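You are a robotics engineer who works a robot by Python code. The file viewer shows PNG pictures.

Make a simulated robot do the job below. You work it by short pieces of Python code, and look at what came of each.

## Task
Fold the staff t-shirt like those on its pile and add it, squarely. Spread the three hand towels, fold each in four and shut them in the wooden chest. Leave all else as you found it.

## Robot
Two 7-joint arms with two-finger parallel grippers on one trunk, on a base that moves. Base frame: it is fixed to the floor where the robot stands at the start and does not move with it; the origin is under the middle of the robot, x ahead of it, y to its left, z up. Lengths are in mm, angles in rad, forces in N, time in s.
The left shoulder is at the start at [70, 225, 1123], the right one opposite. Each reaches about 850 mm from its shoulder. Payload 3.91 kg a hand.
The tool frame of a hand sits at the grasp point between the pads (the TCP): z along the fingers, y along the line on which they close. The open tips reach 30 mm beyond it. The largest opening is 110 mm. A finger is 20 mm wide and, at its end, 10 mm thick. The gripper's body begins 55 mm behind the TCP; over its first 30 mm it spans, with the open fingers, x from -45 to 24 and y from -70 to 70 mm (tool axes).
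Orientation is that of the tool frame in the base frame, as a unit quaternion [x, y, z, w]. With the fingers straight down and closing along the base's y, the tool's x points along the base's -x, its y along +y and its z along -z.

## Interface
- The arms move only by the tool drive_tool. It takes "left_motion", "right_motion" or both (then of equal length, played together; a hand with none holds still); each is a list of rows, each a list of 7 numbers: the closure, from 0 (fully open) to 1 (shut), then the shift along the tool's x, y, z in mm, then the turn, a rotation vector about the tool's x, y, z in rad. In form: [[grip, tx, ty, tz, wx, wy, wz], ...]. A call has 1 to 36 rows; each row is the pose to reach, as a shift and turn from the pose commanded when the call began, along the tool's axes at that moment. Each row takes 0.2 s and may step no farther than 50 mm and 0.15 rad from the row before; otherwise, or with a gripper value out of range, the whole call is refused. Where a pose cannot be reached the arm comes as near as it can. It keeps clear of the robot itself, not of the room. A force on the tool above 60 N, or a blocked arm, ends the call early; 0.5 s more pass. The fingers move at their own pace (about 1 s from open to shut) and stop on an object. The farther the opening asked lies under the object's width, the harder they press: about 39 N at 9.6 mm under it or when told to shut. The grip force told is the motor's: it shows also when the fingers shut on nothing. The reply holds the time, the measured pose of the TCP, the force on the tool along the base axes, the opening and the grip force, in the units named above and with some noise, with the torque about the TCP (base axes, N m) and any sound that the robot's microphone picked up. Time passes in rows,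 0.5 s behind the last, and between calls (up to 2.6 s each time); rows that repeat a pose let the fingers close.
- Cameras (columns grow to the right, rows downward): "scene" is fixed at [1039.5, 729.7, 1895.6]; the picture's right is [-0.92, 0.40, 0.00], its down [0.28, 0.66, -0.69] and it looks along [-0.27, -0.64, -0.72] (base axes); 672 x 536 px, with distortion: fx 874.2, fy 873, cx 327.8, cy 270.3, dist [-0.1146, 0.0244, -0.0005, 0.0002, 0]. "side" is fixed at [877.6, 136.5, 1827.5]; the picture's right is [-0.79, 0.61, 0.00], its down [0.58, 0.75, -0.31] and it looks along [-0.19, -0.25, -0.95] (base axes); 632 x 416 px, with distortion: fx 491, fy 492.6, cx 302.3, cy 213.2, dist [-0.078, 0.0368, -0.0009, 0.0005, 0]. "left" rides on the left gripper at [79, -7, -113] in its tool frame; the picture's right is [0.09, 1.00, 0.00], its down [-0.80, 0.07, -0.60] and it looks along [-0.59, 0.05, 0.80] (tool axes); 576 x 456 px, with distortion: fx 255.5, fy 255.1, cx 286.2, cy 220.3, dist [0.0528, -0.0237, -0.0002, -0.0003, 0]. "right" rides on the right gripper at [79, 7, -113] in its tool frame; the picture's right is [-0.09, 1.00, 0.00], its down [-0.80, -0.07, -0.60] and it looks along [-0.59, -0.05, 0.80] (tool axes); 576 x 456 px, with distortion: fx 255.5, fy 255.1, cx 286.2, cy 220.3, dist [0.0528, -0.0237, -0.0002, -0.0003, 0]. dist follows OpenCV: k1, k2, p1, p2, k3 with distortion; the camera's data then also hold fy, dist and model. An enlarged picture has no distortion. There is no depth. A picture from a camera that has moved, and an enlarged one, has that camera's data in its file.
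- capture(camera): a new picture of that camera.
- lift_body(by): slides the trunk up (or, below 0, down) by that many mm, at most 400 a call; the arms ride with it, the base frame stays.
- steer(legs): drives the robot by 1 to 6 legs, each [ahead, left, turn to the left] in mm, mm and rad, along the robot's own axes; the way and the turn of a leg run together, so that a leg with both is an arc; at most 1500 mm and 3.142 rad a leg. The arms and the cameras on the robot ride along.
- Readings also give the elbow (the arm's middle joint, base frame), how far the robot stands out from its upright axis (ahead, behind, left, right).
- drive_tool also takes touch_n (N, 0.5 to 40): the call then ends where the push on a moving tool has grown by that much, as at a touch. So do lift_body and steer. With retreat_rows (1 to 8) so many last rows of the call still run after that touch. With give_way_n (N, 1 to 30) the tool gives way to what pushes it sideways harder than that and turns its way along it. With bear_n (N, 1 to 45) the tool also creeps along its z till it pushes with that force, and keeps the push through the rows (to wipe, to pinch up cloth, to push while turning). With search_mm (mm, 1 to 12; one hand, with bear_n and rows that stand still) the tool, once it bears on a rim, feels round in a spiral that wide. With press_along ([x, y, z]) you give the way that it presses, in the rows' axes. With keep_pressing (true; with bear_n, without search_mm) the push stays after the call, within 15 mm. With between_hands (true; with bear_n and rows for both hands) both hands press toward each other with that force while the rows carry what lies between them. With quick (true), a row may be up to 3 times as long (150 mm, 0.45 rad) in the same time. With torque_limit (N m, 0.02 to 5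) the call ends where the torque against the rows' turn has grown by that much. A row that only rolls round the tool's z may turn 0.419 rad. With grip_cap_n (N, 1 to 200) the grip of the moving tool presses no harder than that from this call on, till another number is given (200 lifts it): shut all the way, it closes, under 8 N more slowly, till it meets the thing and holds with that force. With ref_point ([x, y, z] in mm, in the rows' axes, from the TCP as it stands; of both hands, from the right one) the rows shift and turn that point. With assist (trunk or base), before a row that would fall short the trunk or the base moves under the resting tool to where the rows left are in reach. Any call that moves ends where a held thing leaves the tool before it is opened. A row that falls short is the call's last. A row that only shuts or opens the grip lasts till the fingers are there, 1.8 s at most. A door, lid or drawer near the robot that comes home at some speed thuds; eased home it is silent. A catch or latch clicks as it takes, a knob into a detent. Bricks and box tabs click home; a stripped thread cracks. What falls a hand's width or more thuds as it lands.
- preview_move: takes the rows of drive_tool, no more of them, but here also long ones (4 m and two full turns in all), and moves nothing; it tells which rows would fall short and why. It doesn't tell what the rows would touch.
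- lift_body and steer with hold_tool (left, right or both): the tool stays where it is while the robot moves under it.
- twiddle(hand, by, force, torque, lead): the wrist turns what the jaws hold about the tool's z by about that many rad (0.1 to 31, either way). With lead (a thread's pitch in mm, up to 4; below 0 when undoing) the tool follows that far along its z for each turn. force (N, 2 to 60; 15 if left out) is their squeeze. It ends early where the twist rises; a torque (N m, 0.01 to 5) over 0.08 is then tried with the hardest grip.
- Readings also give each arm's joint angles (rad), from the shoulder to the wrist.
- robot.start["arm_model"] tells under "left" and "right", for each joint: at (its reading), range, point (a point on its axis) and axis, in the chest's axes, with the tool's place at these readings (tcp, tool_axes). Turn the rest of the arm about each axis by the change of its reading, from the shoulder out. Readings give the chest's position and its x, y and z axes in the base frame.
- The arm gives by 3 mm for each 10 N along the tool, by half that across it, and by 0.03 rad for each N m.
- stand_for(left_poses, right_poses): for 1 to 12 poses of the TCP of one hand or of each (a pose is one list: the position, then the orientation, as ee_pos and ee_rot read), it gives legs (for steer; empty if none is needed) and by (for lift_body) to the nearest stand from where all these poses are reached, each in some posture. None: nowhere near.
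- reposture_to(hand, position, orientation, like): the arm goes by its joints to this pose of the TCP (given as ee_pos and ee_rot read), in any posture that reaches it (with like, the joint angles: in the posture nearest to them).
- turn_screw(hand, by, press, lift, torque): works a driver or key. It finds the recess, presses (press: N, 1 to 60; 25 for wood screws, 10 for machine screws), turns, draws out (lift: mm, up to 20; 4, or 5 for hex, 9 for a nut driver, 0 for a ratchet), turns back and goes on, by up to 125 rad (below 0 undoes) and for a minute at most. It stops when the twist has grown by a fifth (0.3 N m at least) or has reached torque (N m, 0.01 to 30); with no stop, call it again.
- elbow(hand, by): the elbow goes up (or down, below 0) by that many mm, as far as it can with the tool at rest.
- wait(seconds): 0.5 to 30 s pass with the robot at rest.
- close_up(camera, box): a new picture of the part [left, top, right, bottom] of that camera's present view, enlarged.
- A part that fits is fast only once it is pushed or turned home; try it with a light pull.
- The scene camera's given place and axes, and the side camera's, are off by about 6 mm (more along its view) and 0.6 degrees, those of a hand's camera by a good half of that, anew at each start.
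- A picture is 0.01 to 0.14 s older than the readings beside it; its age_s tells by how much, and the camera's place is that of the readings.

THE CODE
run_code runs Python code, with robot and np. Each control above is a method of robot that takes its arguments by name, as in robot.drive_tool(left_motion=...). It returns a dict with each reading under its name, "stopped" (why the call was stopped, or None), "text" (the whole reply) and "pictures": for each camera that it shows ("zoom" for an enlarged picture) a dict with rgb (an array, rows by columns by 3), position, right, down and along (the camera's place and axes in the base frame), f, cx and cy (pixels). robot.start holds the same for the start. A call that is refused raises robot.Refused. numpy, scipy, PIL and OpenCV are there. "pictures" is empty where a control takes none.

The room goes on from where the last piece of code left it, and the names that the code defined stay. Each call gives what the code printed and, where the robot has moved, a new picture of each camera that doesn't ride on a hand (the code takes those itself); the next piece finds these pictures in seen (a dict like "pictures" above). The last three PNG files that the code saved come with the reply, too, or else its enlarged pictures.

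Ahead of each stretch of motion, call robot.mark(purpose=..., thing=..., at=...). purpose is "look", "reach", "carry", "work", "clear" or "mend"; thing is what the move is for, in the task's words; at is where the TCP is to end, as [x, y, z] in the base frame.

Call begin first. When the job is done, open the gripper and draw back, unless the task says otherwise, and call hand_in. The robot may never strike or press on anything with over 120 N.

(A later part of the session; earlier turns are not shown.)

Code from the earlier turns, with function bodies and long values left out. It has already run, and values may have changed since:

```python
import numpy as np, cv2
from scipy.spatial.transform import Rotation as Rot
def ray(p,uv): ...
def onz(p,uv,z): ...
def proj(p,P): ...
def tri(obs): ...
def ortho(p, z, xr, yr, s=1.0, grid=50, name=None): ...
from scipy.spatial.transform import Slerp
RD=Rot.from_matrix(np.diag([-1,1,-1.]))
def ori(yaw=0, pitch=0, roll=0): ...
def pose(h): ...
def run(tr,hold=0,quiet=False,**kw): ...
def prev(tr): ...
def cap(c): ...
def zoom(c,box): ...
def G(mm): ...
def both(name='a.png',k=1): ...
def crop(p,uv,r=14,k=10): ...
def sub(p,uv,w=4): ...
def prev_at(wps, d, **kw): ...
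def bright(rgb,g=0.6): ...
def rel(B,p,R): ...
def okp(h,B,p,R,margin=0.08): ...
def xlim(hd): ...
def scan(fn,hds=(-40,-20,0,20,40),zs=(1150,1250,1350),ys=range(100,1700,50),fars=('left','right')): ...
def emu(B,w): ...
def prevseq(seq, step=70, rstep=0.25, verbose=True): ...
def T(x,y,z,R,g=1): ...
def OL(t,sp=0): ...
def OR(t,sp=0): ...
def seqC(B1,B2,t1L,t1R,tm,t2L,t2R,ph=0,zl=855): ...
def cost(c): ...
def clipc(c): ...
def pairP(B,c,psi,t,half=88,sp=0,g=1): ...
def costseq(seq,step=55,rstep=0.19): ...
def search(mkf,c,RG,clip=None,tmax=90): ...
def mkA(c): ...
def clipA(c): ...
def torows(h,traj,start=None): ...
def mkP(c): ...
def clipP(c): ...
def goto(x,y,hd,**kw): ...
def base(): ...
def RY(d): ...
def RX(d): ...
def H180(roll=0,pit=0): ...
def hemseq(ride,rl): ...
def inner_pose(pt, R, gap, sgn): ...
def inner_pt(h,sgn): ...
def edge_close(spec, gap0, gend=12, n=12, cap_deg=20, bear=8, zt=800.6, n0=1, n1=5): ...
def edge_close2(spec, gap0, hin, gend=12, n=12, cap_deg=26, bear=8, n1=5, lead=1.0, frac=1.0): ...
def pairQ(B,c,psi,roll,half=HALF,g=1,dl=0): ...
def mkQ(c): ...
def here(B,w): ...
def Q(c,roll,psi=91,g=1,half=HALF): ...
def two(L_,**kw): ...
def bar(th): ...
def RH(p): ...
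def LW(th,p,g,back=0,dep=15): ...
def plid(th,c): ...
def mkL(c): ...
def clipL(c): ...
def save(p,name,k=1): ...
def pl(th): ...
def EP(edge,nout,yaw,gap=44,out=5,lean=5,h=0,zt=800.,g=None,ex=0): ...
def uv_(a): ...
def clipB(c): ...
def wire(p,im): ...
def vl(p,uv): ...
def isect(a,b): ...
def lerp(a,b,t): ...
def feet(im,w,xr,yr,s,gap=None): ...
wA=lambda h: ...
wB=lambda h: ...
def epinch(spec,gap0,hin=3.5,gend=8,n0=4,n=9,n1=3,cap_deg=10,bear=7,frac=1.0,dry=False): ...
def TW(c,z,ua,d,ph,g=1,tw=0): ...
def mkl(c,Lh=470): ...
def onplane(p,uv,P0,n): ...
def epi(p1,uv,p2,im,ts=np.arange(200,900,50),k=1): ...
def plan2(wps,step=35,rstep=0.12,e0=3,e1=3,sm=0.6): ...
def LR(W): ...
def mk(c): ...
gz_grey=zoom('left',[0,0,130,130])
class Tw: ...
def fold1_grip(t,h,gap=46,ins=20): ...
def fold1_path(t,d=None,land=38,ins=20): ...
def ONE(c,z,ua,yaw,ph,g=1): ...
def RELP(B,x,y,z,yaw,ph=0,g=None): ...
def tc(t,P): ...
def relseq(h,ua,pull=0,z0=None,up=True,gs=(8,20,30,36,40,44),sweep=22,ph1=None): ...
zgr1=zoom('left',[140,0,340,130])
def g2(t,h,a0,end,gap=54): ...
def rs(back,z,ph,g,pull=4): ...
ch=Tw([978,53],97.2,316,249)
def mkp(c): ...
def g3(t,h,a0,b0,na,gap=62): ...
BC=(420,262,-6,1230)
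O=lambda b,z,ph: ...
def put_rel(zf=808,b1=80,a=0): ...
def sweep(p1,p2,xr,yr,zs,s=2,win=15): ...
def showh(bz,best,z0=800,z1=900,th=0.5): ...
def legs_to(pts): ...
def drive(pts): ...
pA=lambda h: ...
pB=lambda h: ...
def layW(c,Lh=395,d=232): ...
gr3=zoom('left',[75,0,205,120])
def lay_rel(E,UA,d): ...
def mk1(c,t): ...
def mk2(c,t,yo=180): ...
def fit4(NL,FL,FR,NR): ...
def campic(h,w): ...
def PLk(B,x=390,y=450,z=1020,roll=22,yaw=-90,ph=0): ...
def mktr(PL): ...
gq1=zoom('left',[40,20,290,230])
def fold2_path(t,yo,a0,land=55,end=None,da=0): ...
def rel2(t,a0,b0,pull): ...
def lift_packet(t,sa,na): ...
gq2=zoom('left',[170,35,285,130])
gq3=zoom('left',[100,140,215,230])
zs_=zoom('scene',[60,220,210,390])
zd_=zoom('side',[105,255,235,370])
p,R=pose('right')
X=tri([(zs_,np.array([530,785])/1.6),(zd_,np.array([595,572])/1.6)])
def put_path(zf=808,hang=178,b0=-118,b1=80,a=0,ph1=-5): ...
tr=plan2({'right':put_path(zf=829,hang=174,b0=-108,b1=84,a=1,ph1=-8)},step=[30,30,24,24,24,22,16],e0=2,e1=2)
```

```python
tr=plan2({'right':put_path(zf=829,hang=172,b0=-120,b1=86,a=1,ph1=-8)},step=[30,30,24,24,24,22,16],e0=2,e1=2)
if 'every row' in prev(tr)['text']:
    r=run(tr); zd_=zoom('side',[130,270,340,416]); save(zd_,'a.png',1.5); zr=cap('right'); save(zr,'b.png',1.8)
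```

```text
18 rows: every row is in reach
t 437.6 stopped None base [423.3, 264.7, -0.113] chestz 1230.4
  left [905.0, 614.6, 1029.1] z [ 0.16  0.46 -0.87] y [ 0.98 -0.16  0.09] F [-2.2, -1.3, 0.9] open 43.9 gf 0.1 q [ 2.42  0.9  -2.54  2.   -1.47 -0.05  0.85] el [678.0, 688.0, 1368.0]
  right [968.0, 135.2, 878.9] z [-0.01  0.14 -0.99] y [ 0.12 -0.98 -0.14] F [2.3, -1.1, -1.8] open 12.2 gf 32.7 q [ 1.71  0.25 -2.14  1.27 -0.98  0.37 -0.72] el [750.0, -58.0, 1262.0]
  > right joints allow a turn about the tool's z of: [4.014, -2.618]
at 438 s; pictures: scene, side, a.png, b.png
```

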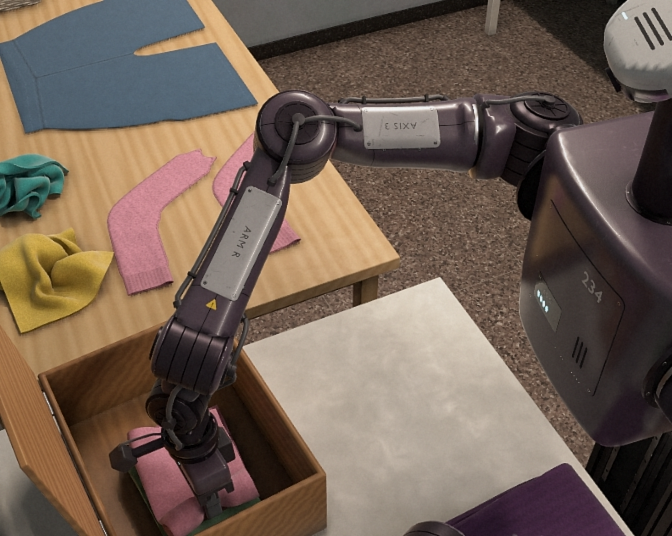

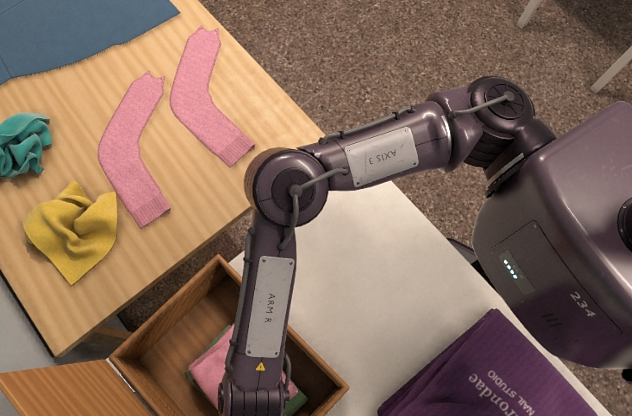

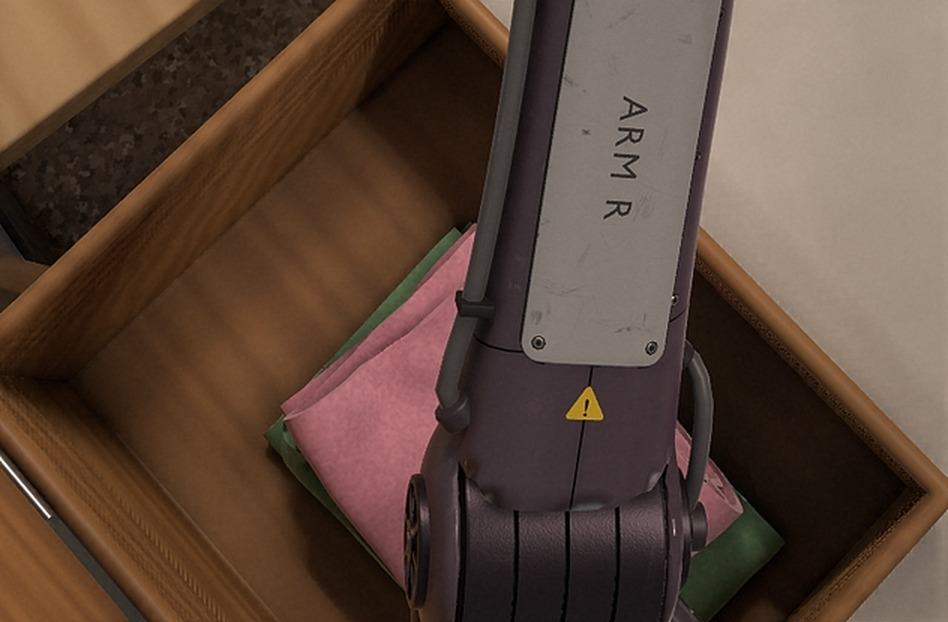

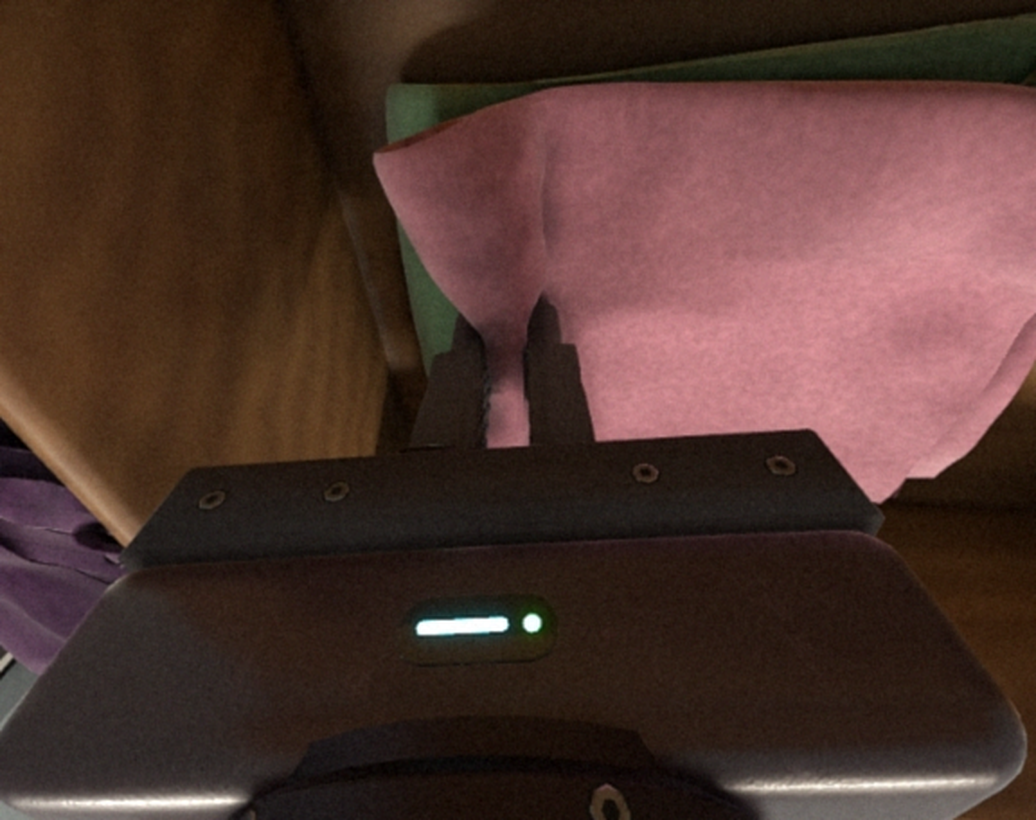

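```python
def put_rel(zf=808,b1=80,a=0,ph=-5):
    O=lambda b,z,ph,g=1: ONE(ch.pt(a,b),z,ch.ua+180,ch.fa+180,ph,g)
    return [O(b1,zf+23,ph,G(18)),O(b1+2,zf+26,ph-1,G(32)),O(b1+6,zf+32,ph-2,G(46)),O(b1+8,zf+44,ph-1,G(54)),O(b1+8,zf+70,-4,G(54)),O(b1+6,zf+110,-2,G(50)),O(b1+4,zf+150,0,G(46)),O(b1+4,zf+180,0,G(46))]
robot.mark(purpose='clear',thing='pink hand towel',at=[968,140,1040])
tr={'right':put_rel(829,86,1,-8)}
if 'every row' in prev(tr)['text']:
    r=run(tr); zs_=zoom('scene',[60,380,300,536]); save(bright(zs_['rgb'],0.8),'a.png',1.5); zr=zoom('right',[170,0,480,250]); save(bright(zr['rgb'],0.8),'b.png',1.8)
```

```text
8 rows: every row is in reach
t 440.2 stopped None base [423.3, 264.7, -0.113] chestz 1229.8
  left [904.9, 614.8, 1029.0] z [ 0.16  0.46 -0.87] y [ 0.98 -0.16  0.09] F [-0.7, -0.5, 0.3] open 43.9 gf 0.0 q [ 2.42  0.89 -2.54  2.   -1.47 -0.05  0.85] el [678.0, 688.0, 1367.0]
  right [968.7, 143.4, 1038.8] z [-0.  0. -1.] y [ 0.13 -0.99 -0.  ] F [-0.2, -1.4, -0.1] open 45.6 gf 0.1 q [ 2.04  0.17 -2.09  1.31 -1.27  0.56 -0.7 ] el [731.0, -32.0, 1355.0]
  > right joints allow a turn about the tool's z of: [3.665, -2.618]
at 440 s; pictures: scene, side, a.png, b.png
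```

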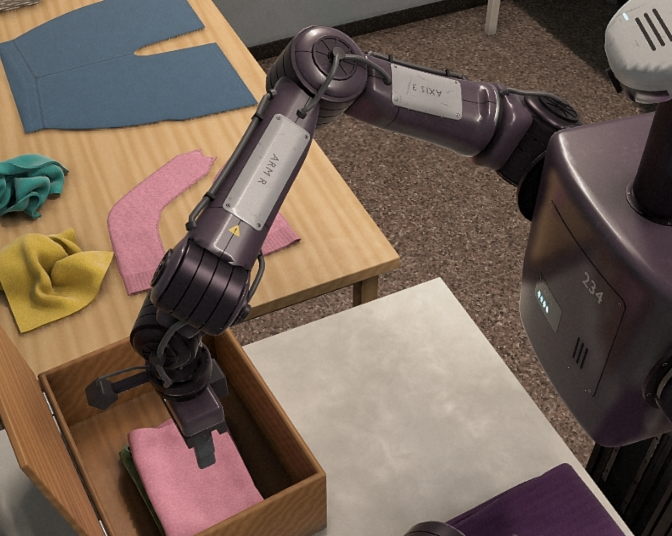

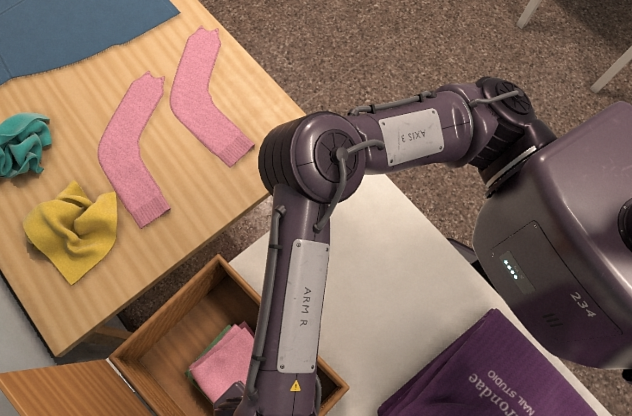

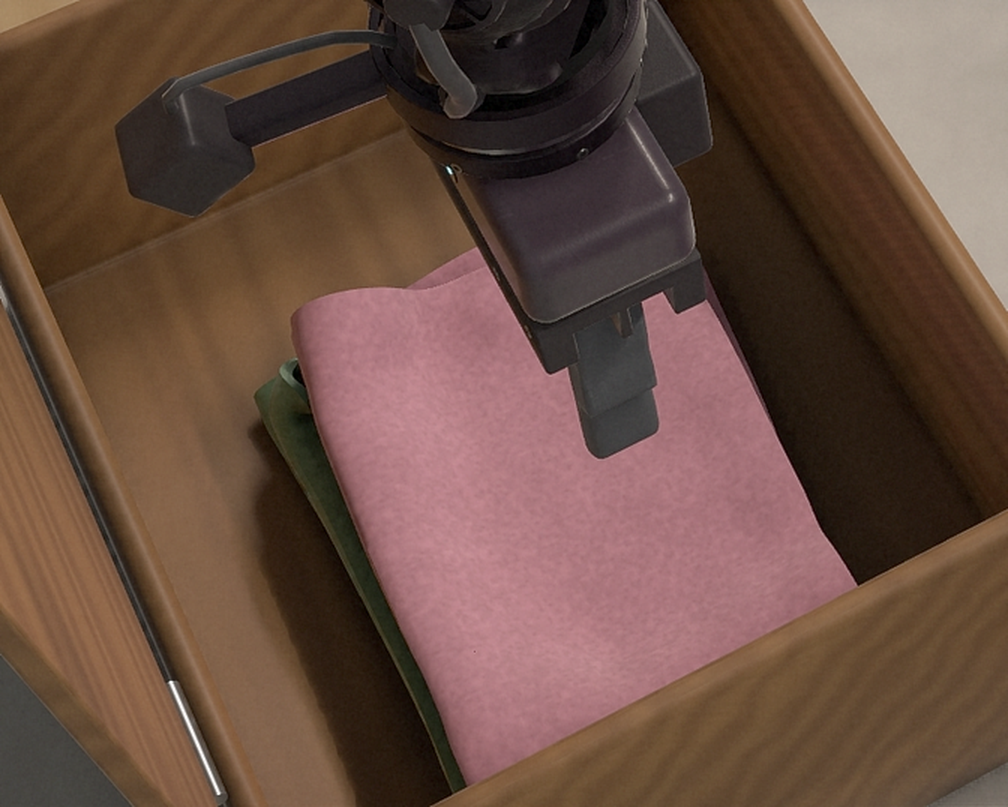

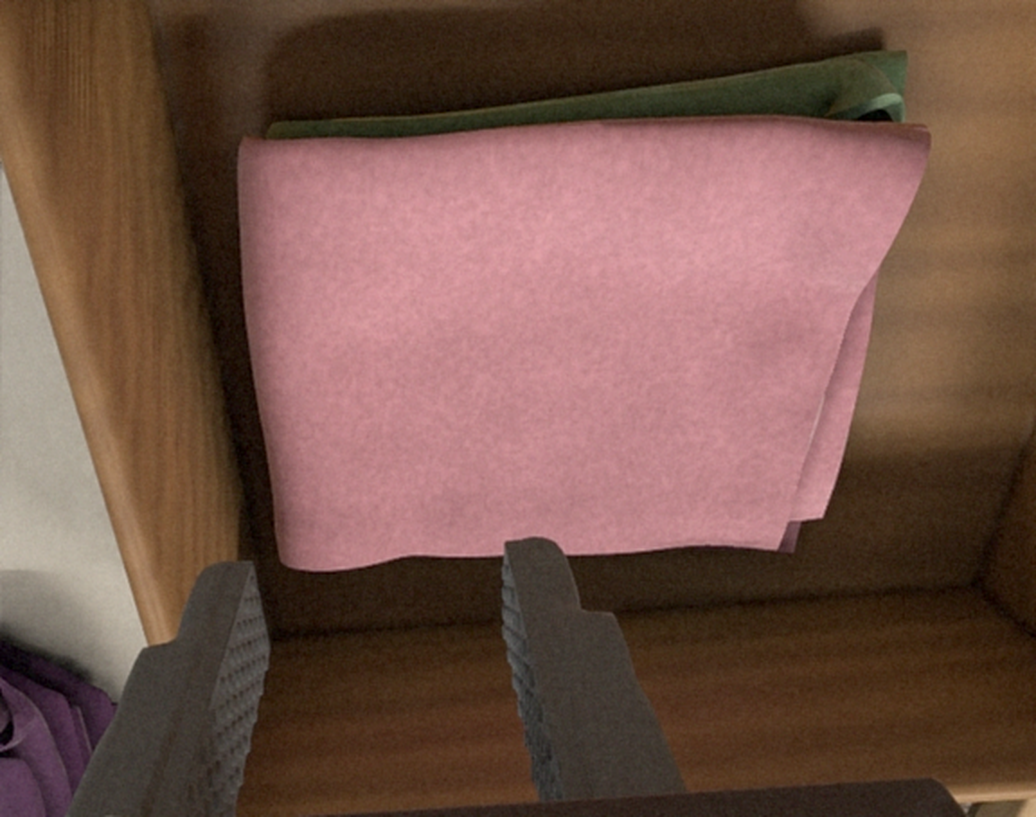

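```python
c1=zoom('right',[385,0,485,80]); c2=zoom('scene',[105,415,175,480]); c3=zoom('side',[170,335,245,400])
save(bright(c1['rgb'],0.6),'a.png',1.5); save(bright(c2['rgb'],0.6),'b.png',1.3); save(bright(c3['rgb'],0.6),'c.png',1.5)
print(tc(ch,onz(zr,np.array([[240,140],[283,568],[778,548],[930,135],[823,517]])/1.8,850)))
```

```text
[[ 73.5 129.3]
 [-65.2 139.1]
 [-72.3 -52.2]
 [ 57.8 -72.3]
 [-60.8 -66.7]]
at 440 s; pictures: a.png, b.png, c.png
```

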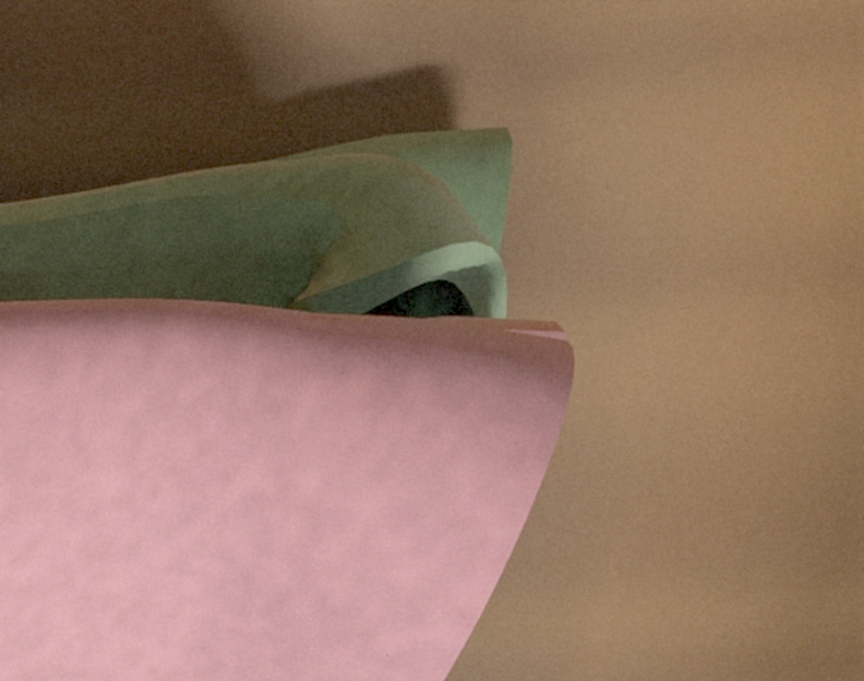

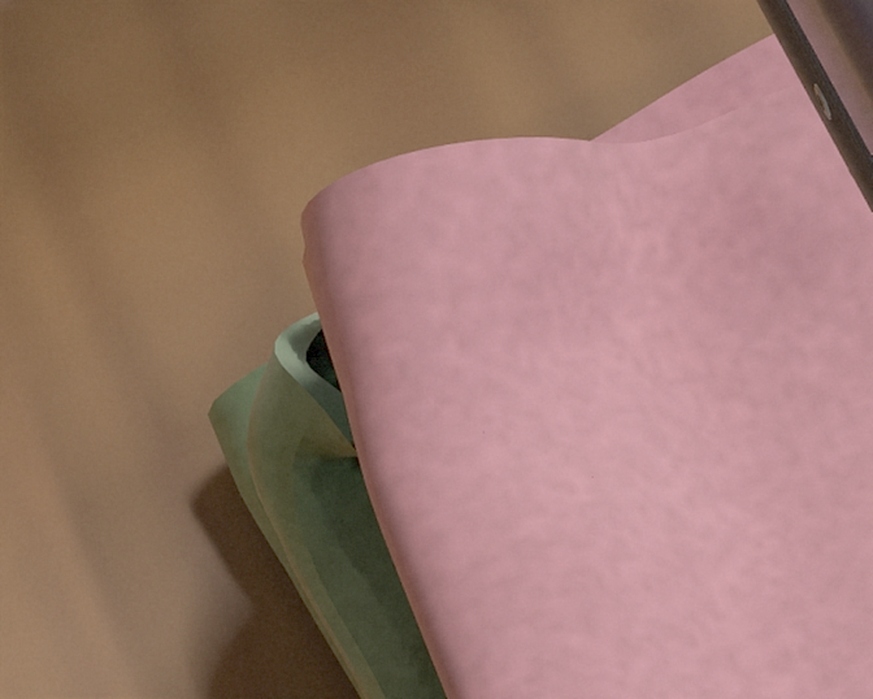

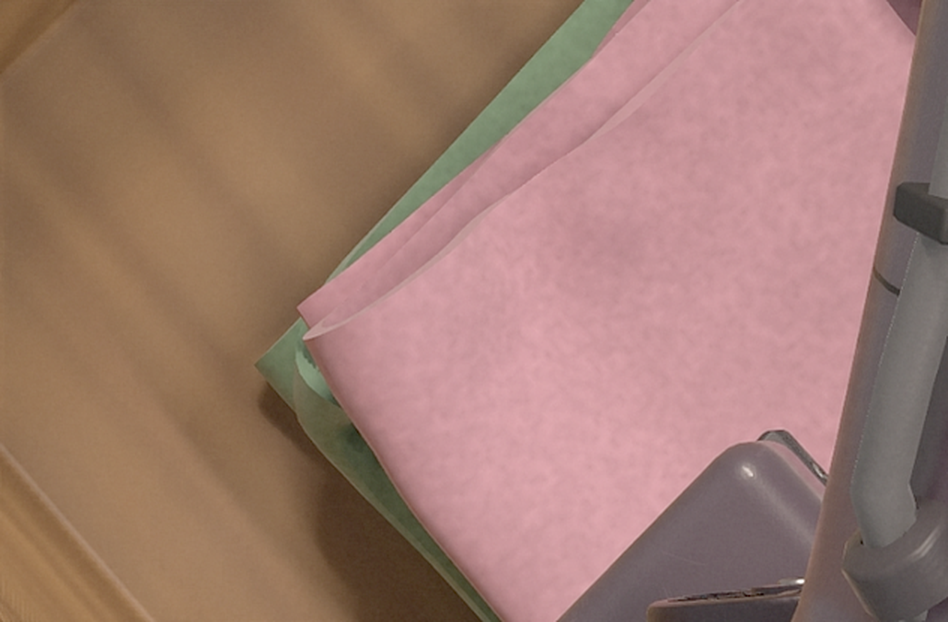

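```python
print('Ga',tri([(gq1,np.array([439,848])/2),(gr3,np.array([144,128])/1.6),(zgr1,np.array([945-749,468])/1.3)]))
print('Gb',tri([(gq1,np.array([810,122])/2),(gr3,np.array([748,487])/1.6),(gz_grey,np.array([560,438])/1.5)]))
xr=(690,990); yr=(1390,1660)
save(np.hstack([ortho(gq1,805,xr,yr,2.4,25),ortho(gr3,805,xr,yr,2.4,25)]),'a.png')
save(np.hstack([bright(gq2['rgb'],0.6),bright(gq3['rgb'],0.6)]),'b.png',1.3)
im=cv2.resize(bright(gr3['rgb'],0.7),None,fx=2,fy=2)
for uv in[(500,822),(532,750),(530,690),(575,560),(640,385),(690,290),(760,235)]:
    v=ray(gq1,np.array(uv)/2)[0]; o=np.array(gq1['position']); P=np.array([o+v*(z-o[2])/v[2] for z in(800,820,840,860,880)]); q=proj(gr3,P)*2
    for Pi,qi in zip(P,q): cv2.circle(im,tuple(np.int32(qi)),2,(255,0,0),-1); cv2.putText(im,'%d'%(Pi[2]-800),tuple(np.int32(qi+3)),0,0.35,(255,255,0),1,cv2.LINE_AA)
save(im,'c.png')
```

```text
Ga (array([ 754.5, 1423.2,  807.4]), [0.8, 0.9, 0.7])
Gb (array([ 920.7, 1596.9,  803.3]), [2.8, 1.6, 1.2])
at 440 s; pictures: a.png, b.png, c.png
```

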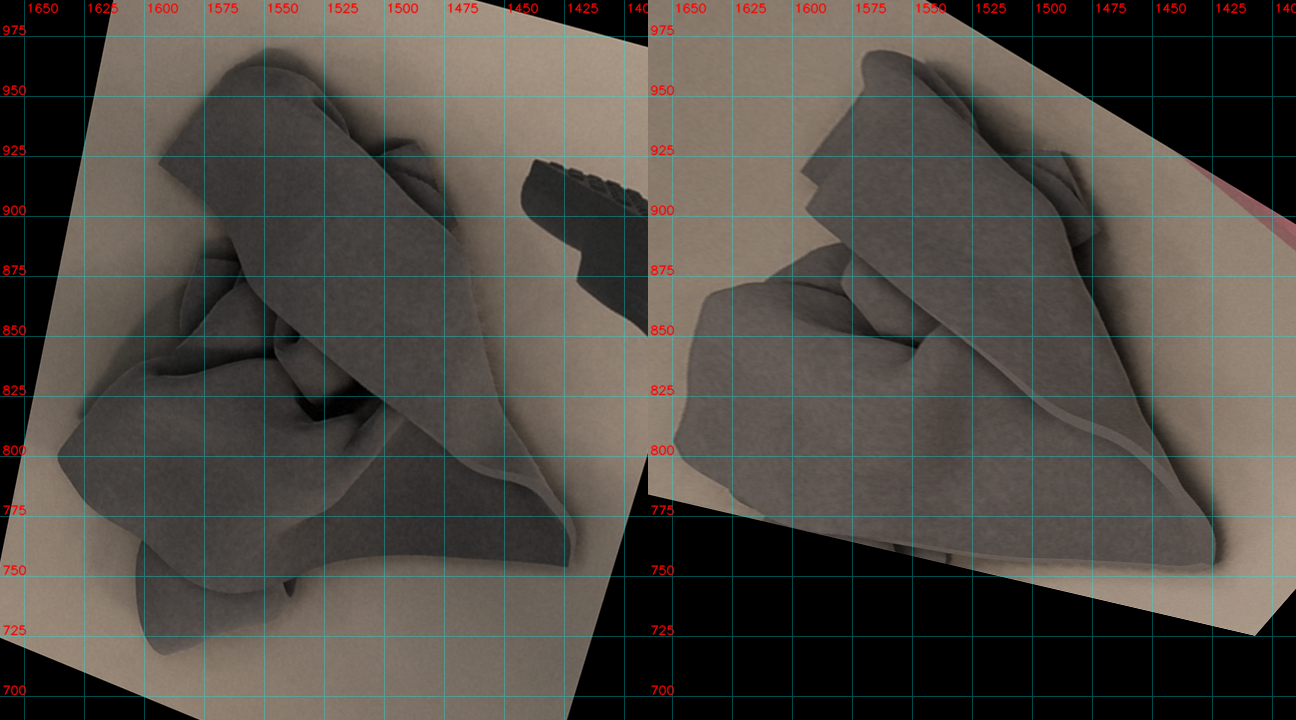

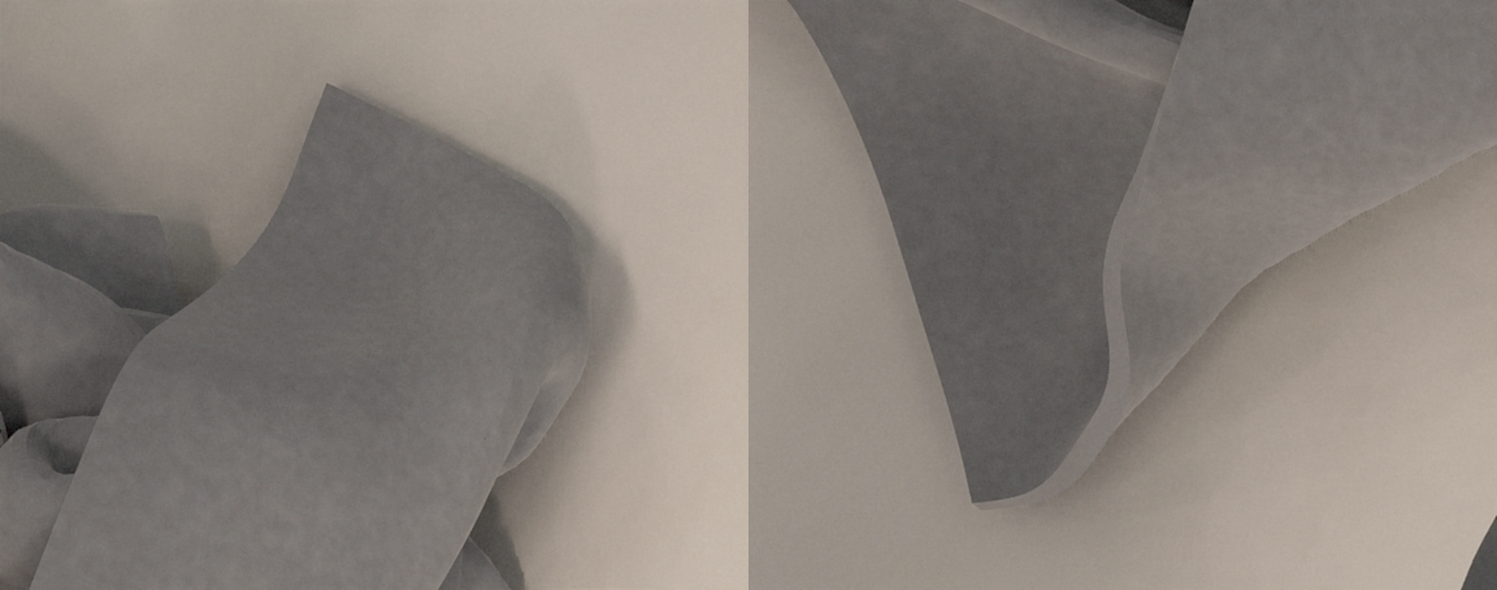

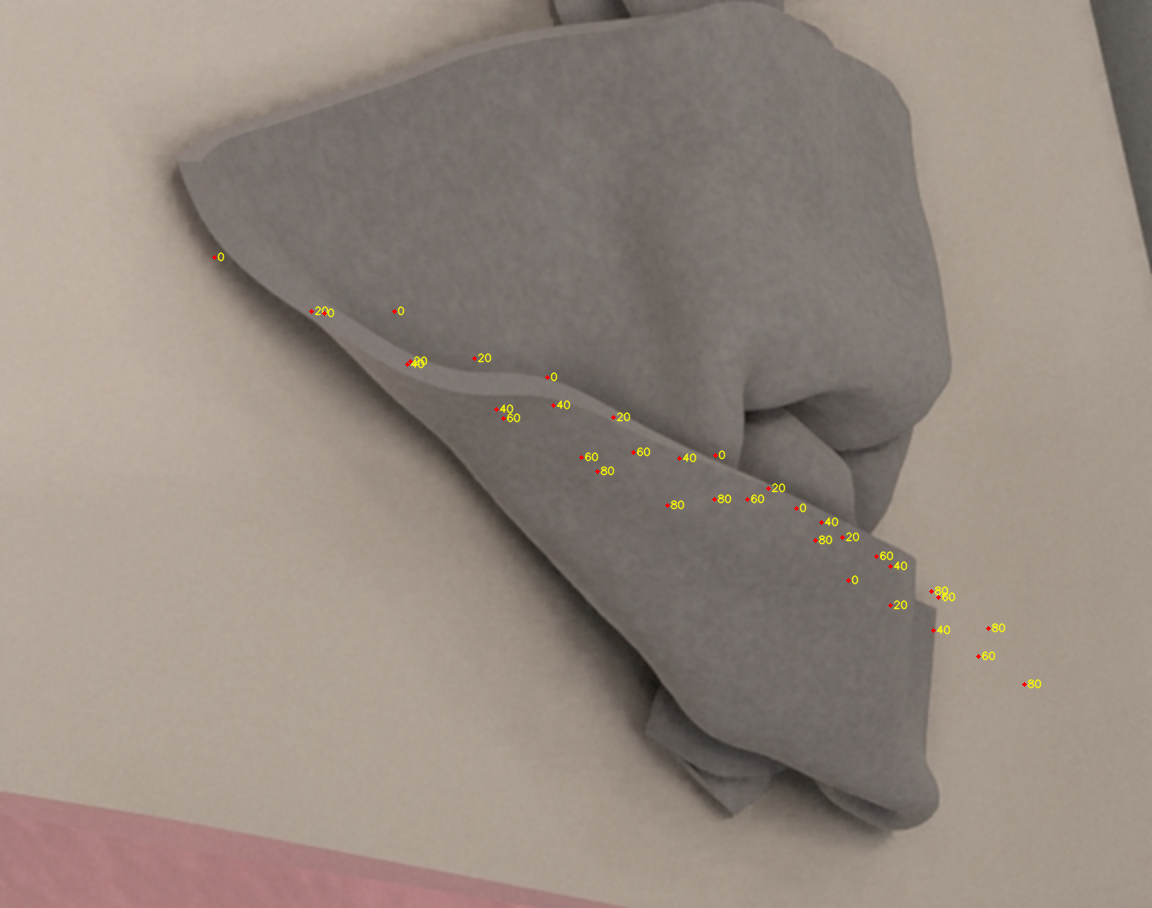

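```python
qA=lambda h,**k:EP([778,1430],uv_(-73),17,gap=38,out=8,h=h,**k)
qB=lambda h,ex=0,**k:EP([911,1588.5],uv_(130),220,gap=34,out=6,h=h,ex=ex,**k)
print(qB(0,10)[1].apply([0,0,1]),qB(0,-10)[1].apply([0,0,1]))
def liftG(): 
    return [TW([835,1495],900,128,236,4),TW([825,1480],1040,100,238,28),TW([800,1450],1260,71,240,62)]
def mkg(c):
    B=(c['x'],c['y'],c['hd'],1230); e=c['ex']
    return [(B,qA(170),qB(170,e)),(B,qA(-5),qB(-5,e)),(B,qA(-5,lean=11),qB(-5,e,lean=11))]+[(B,)+w for w in liftG()]
for x,y,hd,e in[(370,1200,40,0),(370,1250,40,0),(370,1250,35,0),(380,1280,30,0),(350,1250,48,0)]:
    print(x,y,hd,e); prevseq(mkg(dict(x=x,y=y,hd=hd,ex=e)),step=60,rstep=0.2)
```

```text
[-0.0778507  -0.17736976 -0.98106026] [ 0.18819374  0.04586804 -0.98106026]
370 1200 40 0
  wp rows [8, 11, 12, 14, 17, 21] left hand would fall short: row 7..21 (row 7: the arm would meet the other arm; short by 39.0 mm and 0.087 rad; no clear posture reaches the last pose from here; it does with the base -71.0 mm ahead and -71.0 to the left; it does with the tool turned by [-0.105, 0.244, 0.0] rad about the base axes) | right hand would fall short: row 7..14 (row 7: joint 3 at its end; short by 7.0 mm and 0.017 rad; another posture of the arm reaches the last pose)
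370 1250 40 0
  wp rows [9, 12, 12, 15, 18, 22] left hand would fall short: row 9..22 (row 9: the arm would meet the other arm; short by 56.0 mm and 0.14 rad; no clear posture reaches the last pose from here; it does with the base -71.0 mm ahead and -71.0 to the left; it does with the tool turned by [-0.227, 0.471, 0.0] rad about the base axes) | right hand would fall short: row 9 (row 9: the arm would meet the other arm; short by 11.0 mm and 0.035 rad; another posture of the arm reaches the last pose)
370 1250 35 0
  wp rows [8, 11, 12, 14, 17, 21] left hand would fall short: row 7..21 (row 7: the arm would meet the robot's body; short by 11.0 mm and 0.035 rad; no clear posture reaches the last pose from here; it does with the base -71.0 mm ahead and -71.0 to the left; it does with the tool turned by [-0.262, 0.454, 0.0] rad about the base axes) | right hand would fall short: row 11..13 (row 11: joint 3 at its end; short by 59.0 mm and 0.0 rad; another posture of the arm reaches the last pose)
380 1280 30 0
  wp rows [8, 11, 11, 14, 17, 21] left hand would fall short: row 7..21 (row 7: the arm would meet the other arm; short by 11.0 mm and 0.035 rad; no clear posture reaches the last pose from here; it does with the base -141.0 mm ahead and -141.0 to the left) | right hand would fall short: row 11 (row 11: joint 2, 3 at its end; short by 20.0 mm and 0.0 rad; another posture of the arm reaches the last pose)
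350 1250 48 0
  wp rows [10, 13, 13, 16, 19, 23] left hand would fall short: row 10..23 (row 10: the arm would meet the robot's body; short by 56.0 mm and 0.105 rad; no clear posture reaches the last pose from here; it does with the base -200.0 mm ahead and 0.0 to the left and the trunk moved by -150.0; it does with the tool turned by [-0.227, -0.07, -0.454] rad about the base axes)
at 440 s; pictures: scene, side
```

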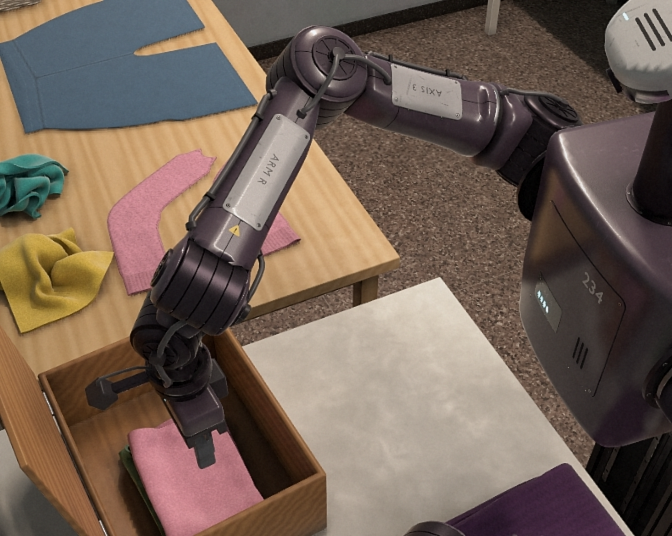

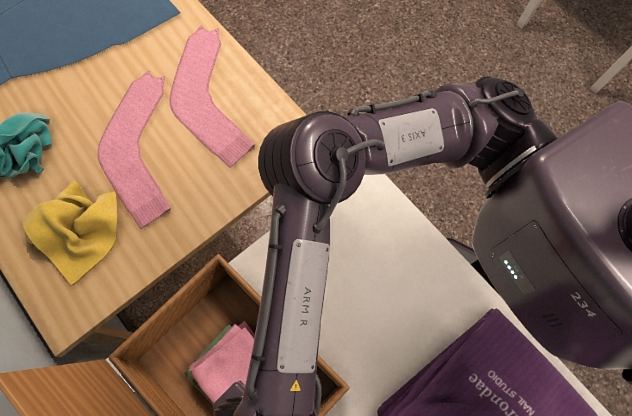

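```python
qA=lambda h,na=-70,**k:EP([778,1430],uv_(na),na+90,gap=38,out=8,h=h,**k)
qB=lambda h,ex=0,**k:EP([911,1588.5],uv_(130),-140,gap=34,out=6,h=h,ex=ex,**k)
def liftG(): 
    return [TW([828,1505],900,-36,234,0),TW([790,1500],1030,10,238,18),TW([745,1490],1160,48,240,42),TW([720,1480],1260,71,240,62)]
def mkg(c):
    B=(c['x'],c['y'],c['hd'],1230); e=c['ex']; na=c['na']
    return [(B,qB(170,e),qA(170,na)),(B,qB(-5,e),qA(-5,na)),(B,qB(-5,e,lean=11),qA(-5,na,lean=11))]+[(B,)+w for w in liftG()]
for x,y,hd,e,na in[(385,1250,20,0,-70),(385,1250,15,0,-70),(390,1280,10,0,-70),(380,1220,25,0,-70),(385,1250,20,0,-25),(400,1270,5,0,-70)]:
    print(x,y,hd,e,na); prevseq(mkg(dict(x=x,y=y,hd=hd,ex=e,na=na)),step=60,rstep=0.2)
```

```text
385 1250 20 0 -70
  wp rows [14, 18, 18, 21, 25, 29, 32] left hand would fall short: row 29..32 (row 29: joint 4, 5 at its end; short by 41.0 mm and 0.175 rad; no clear posture reaches the last pose from here; it does with the base -100.0 mm ahead and 0.0 to the left and the trunk moved by 150.0) | right hand would fall short: row 20..32 (row 20: joint 3, 7 at its end; short by 24.0 mm and 0.157 rad; another posture of the arm reaches the last pose)
385 1250 15 0 -70
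  wp rows [15, 18, 19, 22, 26, 30, 33] left hand would fall short: row 29..33 (row 29: joint 4, 5 at its end; short by 24.0 mm and 0.105 rad; no clear posture reaches the last pose from here; it does with the base -100.0 mm ahead and 0.0 to the left and the trunk moved by 150.0) | right hand would fall short: row 21..33 (row 21: the arm would meet the robot's body; short by 33.0 mm and 0.209 rad; another posture of the arm reaches the last pose)
390 1280 10 0 -70
  wp rows [15, 19, 19, 22, 26, 30, 33] left hand would fall short: row 28..33 (row 28: joint 4, 5 at its end; short by 12.0 mm and 0.052 rad; no clear posture reaches the last pose from here; it does with the base -141.0 mm ahead and -141.0 to the left and the trunk moved by 150.0) | right hand would fall short: row 20..33 (row 20: the arm would meet the robot's body; short by 8.0 mm and 0.052 rad; another posture of the arm reaches the last pose)
380 1220 25 0 -70
  wp rows [14, 17, 18, 21, 25, 29, 32] left hand would fall short: row 30..32 (row 30: joint 4, 5 at its end; short by 35.0 mm and 0.157 rad; no clear posture reaches the last pose from here; it does with the base -100.0 mm ahead and 0.0 to the left and the trunk moved by 150.0; it does with the tool turned by [-0.367, 0.175, -0.332] rad about the base axes) | right hand would fall short: row 20..32 (row 20: joint 3, 7 at its end; short by 24.0 mm and 0.157 rad; another posture of the arm reaches the last pose)
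385 1250 20 0 -25
  wp rows [13, 16, 16, 18, 22, 26, 29] left hand would fall short: row 26..29 (row 26: joint 4, 5 at its end; short by 41.0 mm and 0.175 rad; no clear posture reaches the last pose from here; it does with the base -100.0 mm ahead and 0.0 to the left and the trunk moved by 150.0)
400 1270 5 0 -70
  wp rows [15, 19, 19, 22, 26, 30, 33] left hand would fall short: row 28..33 (row 28: joint 3, 4, 5 at its end; short by 45.0 mm and 0.192 rad; no clear posture reaches the last pose from here; it does with the base -200.0 mm ahead and 0.0 to the left and the trunk moved by 150.0)
at 440 s; pictures: scene, side
```

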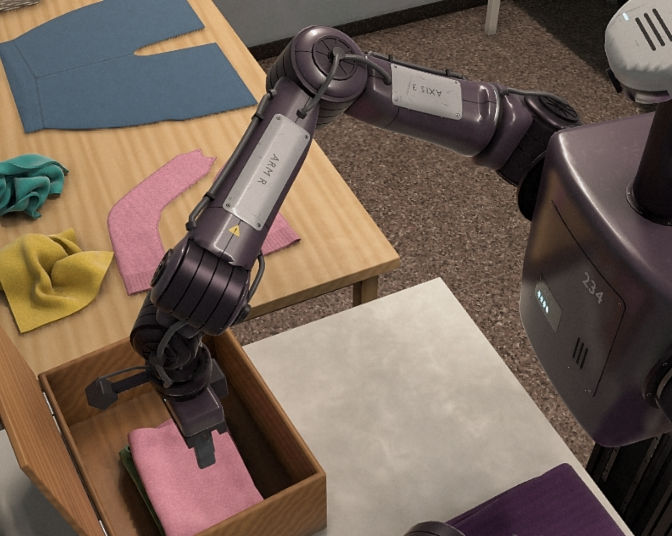

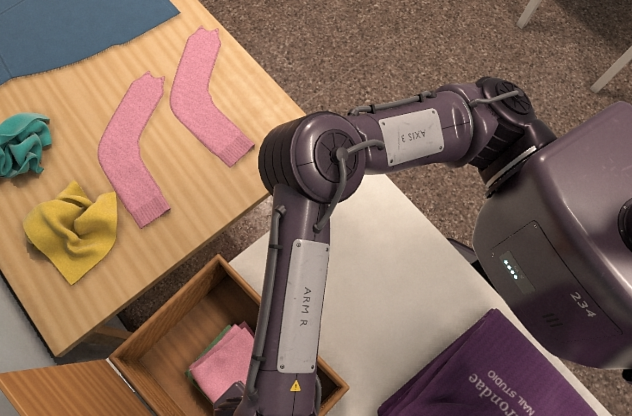

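```python
def liftG(hd=20): 
    return [TW([846,1515],895,-39,215,0),TW([855,1500],1030,-14,236,18),TW([865,1492],1160,20,240,42),TW([872,1490],1260,hd+21,240,62)]
def mkg(c):
    B=(c['x'],c['y'],c['hd'],1230); e=c['ex']; na=c['na']
    return [(B,qB(170,e),qA(170,na)),(B,qB(-5,e),qA(-5,na)),(B,qB(-5,e,lean=11),qA(-5,na,lean=11))]+[(B,)+w for w in liftG(c['hd'])]
for x,y,hd,e,na in[(385,1250,20,0,-70),(385,1250,20,0,-60),(385,1230,20,0,-60),(385,1210,20,0,-60),(380,1220,25,0,-60),(390,1230,15,0,-60),(385,1230,20,0,-25)]:
    print(x,y,hd,e,na); prevseq(mkg(dict(x=x,y=y,hd=hd,ex=e,na=na)),step=60,rstep=0.2)
```

```text
385 1250 20 0 -70
  wp rows [15, 18, 18, 21, 24, 27, 30] right hand would fall short: row 20..30 (row 20: joint 3, 7 at its end; short by 16.0 mm and 0.105 rad; another posture of the arm reaches the last pose)
385 1250 20 0 -60
  wp rows [15, 19, 19, 21, 24, 27, 30] right hand would fall short: row 19..30 (row 19: joint 3, 7 at its end; short by 12.0 mm and 0.035 rad; another posture of the arm reaches the last pose)
385 1230 20 0 -60
  wp rows [15, 19, 19, 21, 24, 27, 30] right hand would fall short: row 19..30 (row 19: joint 3, 7 at its end; short by 4.0 mm and 0.017 rad; another posture of the arm reaches the last pose)
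385 1210 20 0 -60
  wp rows [15, 19, 19, 21, 24, 27, 30] right hand would fall short: row 20..30 (row 20: joint 3, 7 at its end; short by 33.0 mm and 0.157 rad; another posture of the arm reaches the last pose)
380 1220 25 0 -60
  wp rows [15, 18, 19, 21, 23, 27, 30] right hand would fall short: row 19..30 (row 19: joint 3, 7 at its end; short by 6.0 mm and 0.052 rad; another posture of the arm reaches the last pose)
390 1230 15 0 -60
  wp rows [16, 19, 19, 21, 24, 28, 30] every row is in reach
385 1230 20 0 -25
  wp rows [13, 16, 16, 18, 21, 24, 27] every row is in reach
at 440 s; pictures: scene, side
```

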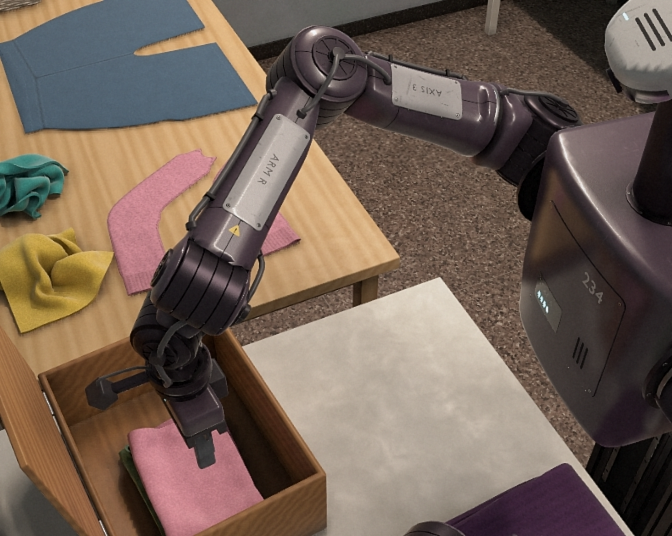

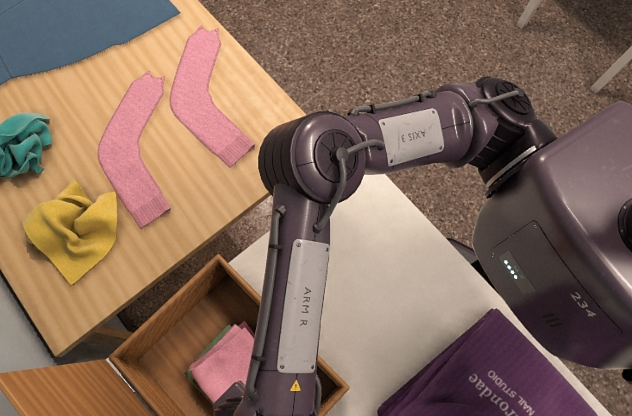

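```python
qA=lambda h,na=-40,**k:EP([782,1434],uv_(na),na+90,gap=32,out=8,h=h,**k)
BY=(388,1230,18,1230)
print(costseq(mkg(dict(x=388,y=1230,hd=18,ex=0,na=-40))))
el=emu(BY,qB(190)); er=emu(BY,qA(190)); print(el[0],er[0])
pR,RR=pose('right'); pL,RL=pose('left')
ya=np.degrees((er[1]*RD.inv()).as_rotvec()[2]); print(ya)
tr=plan2({'left':[(lerp(pL,el[0],0.5),Slerp([0,1],Rot.concatenate([RL,el[1]]))(0.5),G(40)),el],'right':[(lerp(pR,er[0],0.5),ori((187+ya)/2),G(40)),er]},step=42,rstep=0.14,e0=2,e1=2)
robot.mark(purpose='reach',thing='grey hand towel',at=[float(v) for v in qA(0)[0]])
if 'every row' in prev(tr)['text']:
    r=run(tr)
    B=base(); e=Rot.from_euler('z',BY[2]-B[2],degrees=True).apply(np.array(r['left_elbow'])-[B[0],B[1],0])+[BY[0],BY[1],0]; print('elbow there',e.round())
    zd_=zoom('side',[160,290,330,416]); save(bright(zd_['rgb'],0.7),'a.png',1.6); zs_=zoom('scene',[100,380,300,536]); save(bright(zs_['rgb'],0.7),'b.png',1.5)
    for pts in([BY[:3]],[(350,700,5),BY[:3]]): print(legs_to(pts)[1])
```

```text
0
[1046.8566128   369.92241939 1021.60326728] [ 861.34334591  294.51447299 1021.51611154]
25.823627562402308
23 rows: every row is in reach
t 445.9 stopped None base [423.3, 264.7, -0.113] chestz 1229.5
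  left [1047.7, 369.7, 1021.7] z [ 0.02 -0.09 -1.  ] y [ 0.27 -0.96  0.09] F [-0.3, -0.2, 1.7] open 34.7 gf 0.2 q [ 2.03  0.36 -2.25  1.22 -1.14  0.6  -0.32] el [784.0, 540.0, 1344.0]
  right [861.1, 294.0, 1021.5] z [-0.04  0.07 -1.  ] y [-0.44  0.9   0.08] F [2.2, -1.8, -1.1] open 33.7 gf 0.1 q [ 1.95  0.02 -1.83  1.54 -1.26  0.43  2.56] el [745.0, 13.0, 1337.0]
  > left joints allow a turn about the tool's z of: [2.793, -3.491]
  > right joints allow a turn about the tool's z of: [0.524, -4.014]
elbow there [ 606. 1632. 1344.]
24.87753869555496
67.29423554125265
at 446 s; pictures: scene, side, a.png, b.png
```

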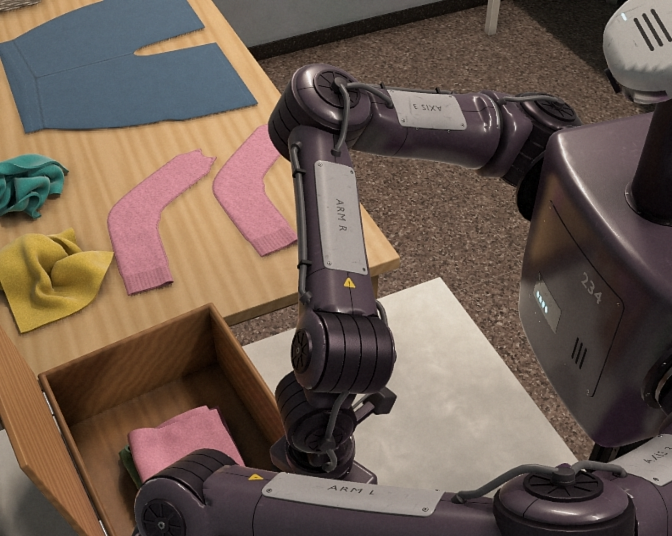

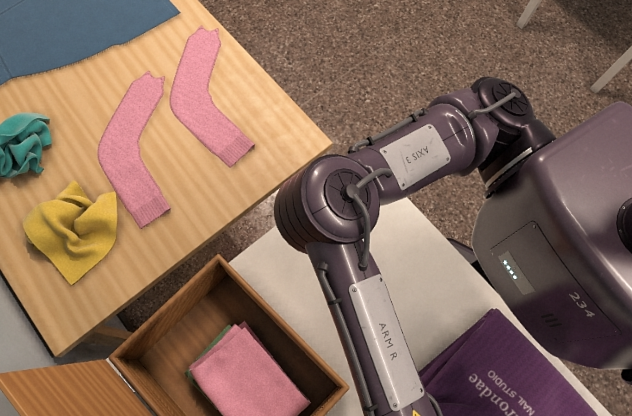

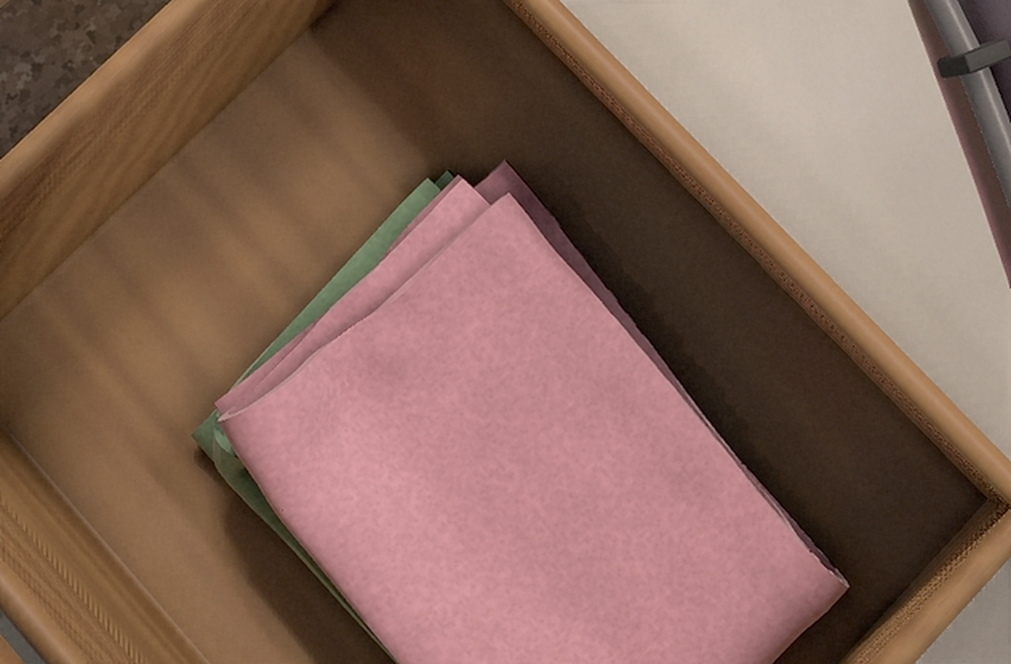

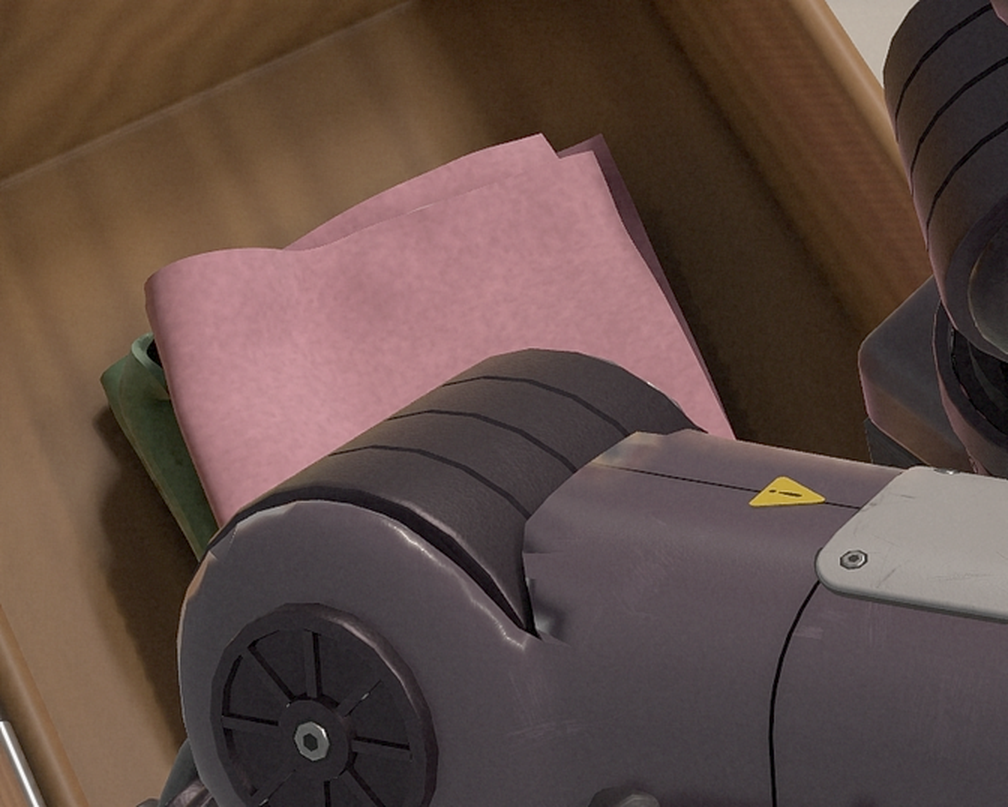

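```python
drive([(365,720,5),BY[:3]])
a,b=both('a.png',1.3)
ga_=zoom('left',[190,60,390,230]); gb_=zoom('right',[190,60,390,230])
o1=feet(ortho(ga_,806,(860,990),(1520,1650),4.5,10),qB(0),(860,990),(1520,1650),4.5)
o2=feet(ortho(gb_,810,(715,845),(1385,1515),4.5,10),qA(0),(715,845),(1385,1515),4.5)
save(np.hstack([bright(o1,0.75),bright(o2,0.75)]),'b.png',1.2); save(np.hstack([bright(ga_['rgb'],0.7),bright(gb_['rgb'],0.7)]),'c.png',1.3)
```

```text
clearance 67
t 451.9 stopped None base [386.0, 1232.5, 0.319] chestz 1229.5
  left [912.3, 1586.1, 1022.6] z [ 0.06 -0.06 -1.  ] y [ 0.64 -0.76  0.09] F [-0.2, 0.0, 1.2] open 34.7 gf 0.0 q [ 2.03  0.36 -2.25  1.22 -1.14  0.6  -0.32] el [602.0, 1633.0, 1345.0]
  right [774.3, 1440.0, 1021.8] z [-0.06  0.05 -1.  ] y [-0.77  0.64  0.08] F [1.6, -2.1, -2.5] open 33.7 gf 0.1 q [ 1.95  0.03 -1.83  1.54 -1.26  0.43  2.55] el [785.0, 1137.0, 1337.1]
at 452 s; pictures: scene, side, a.png, b.png, c.png
```

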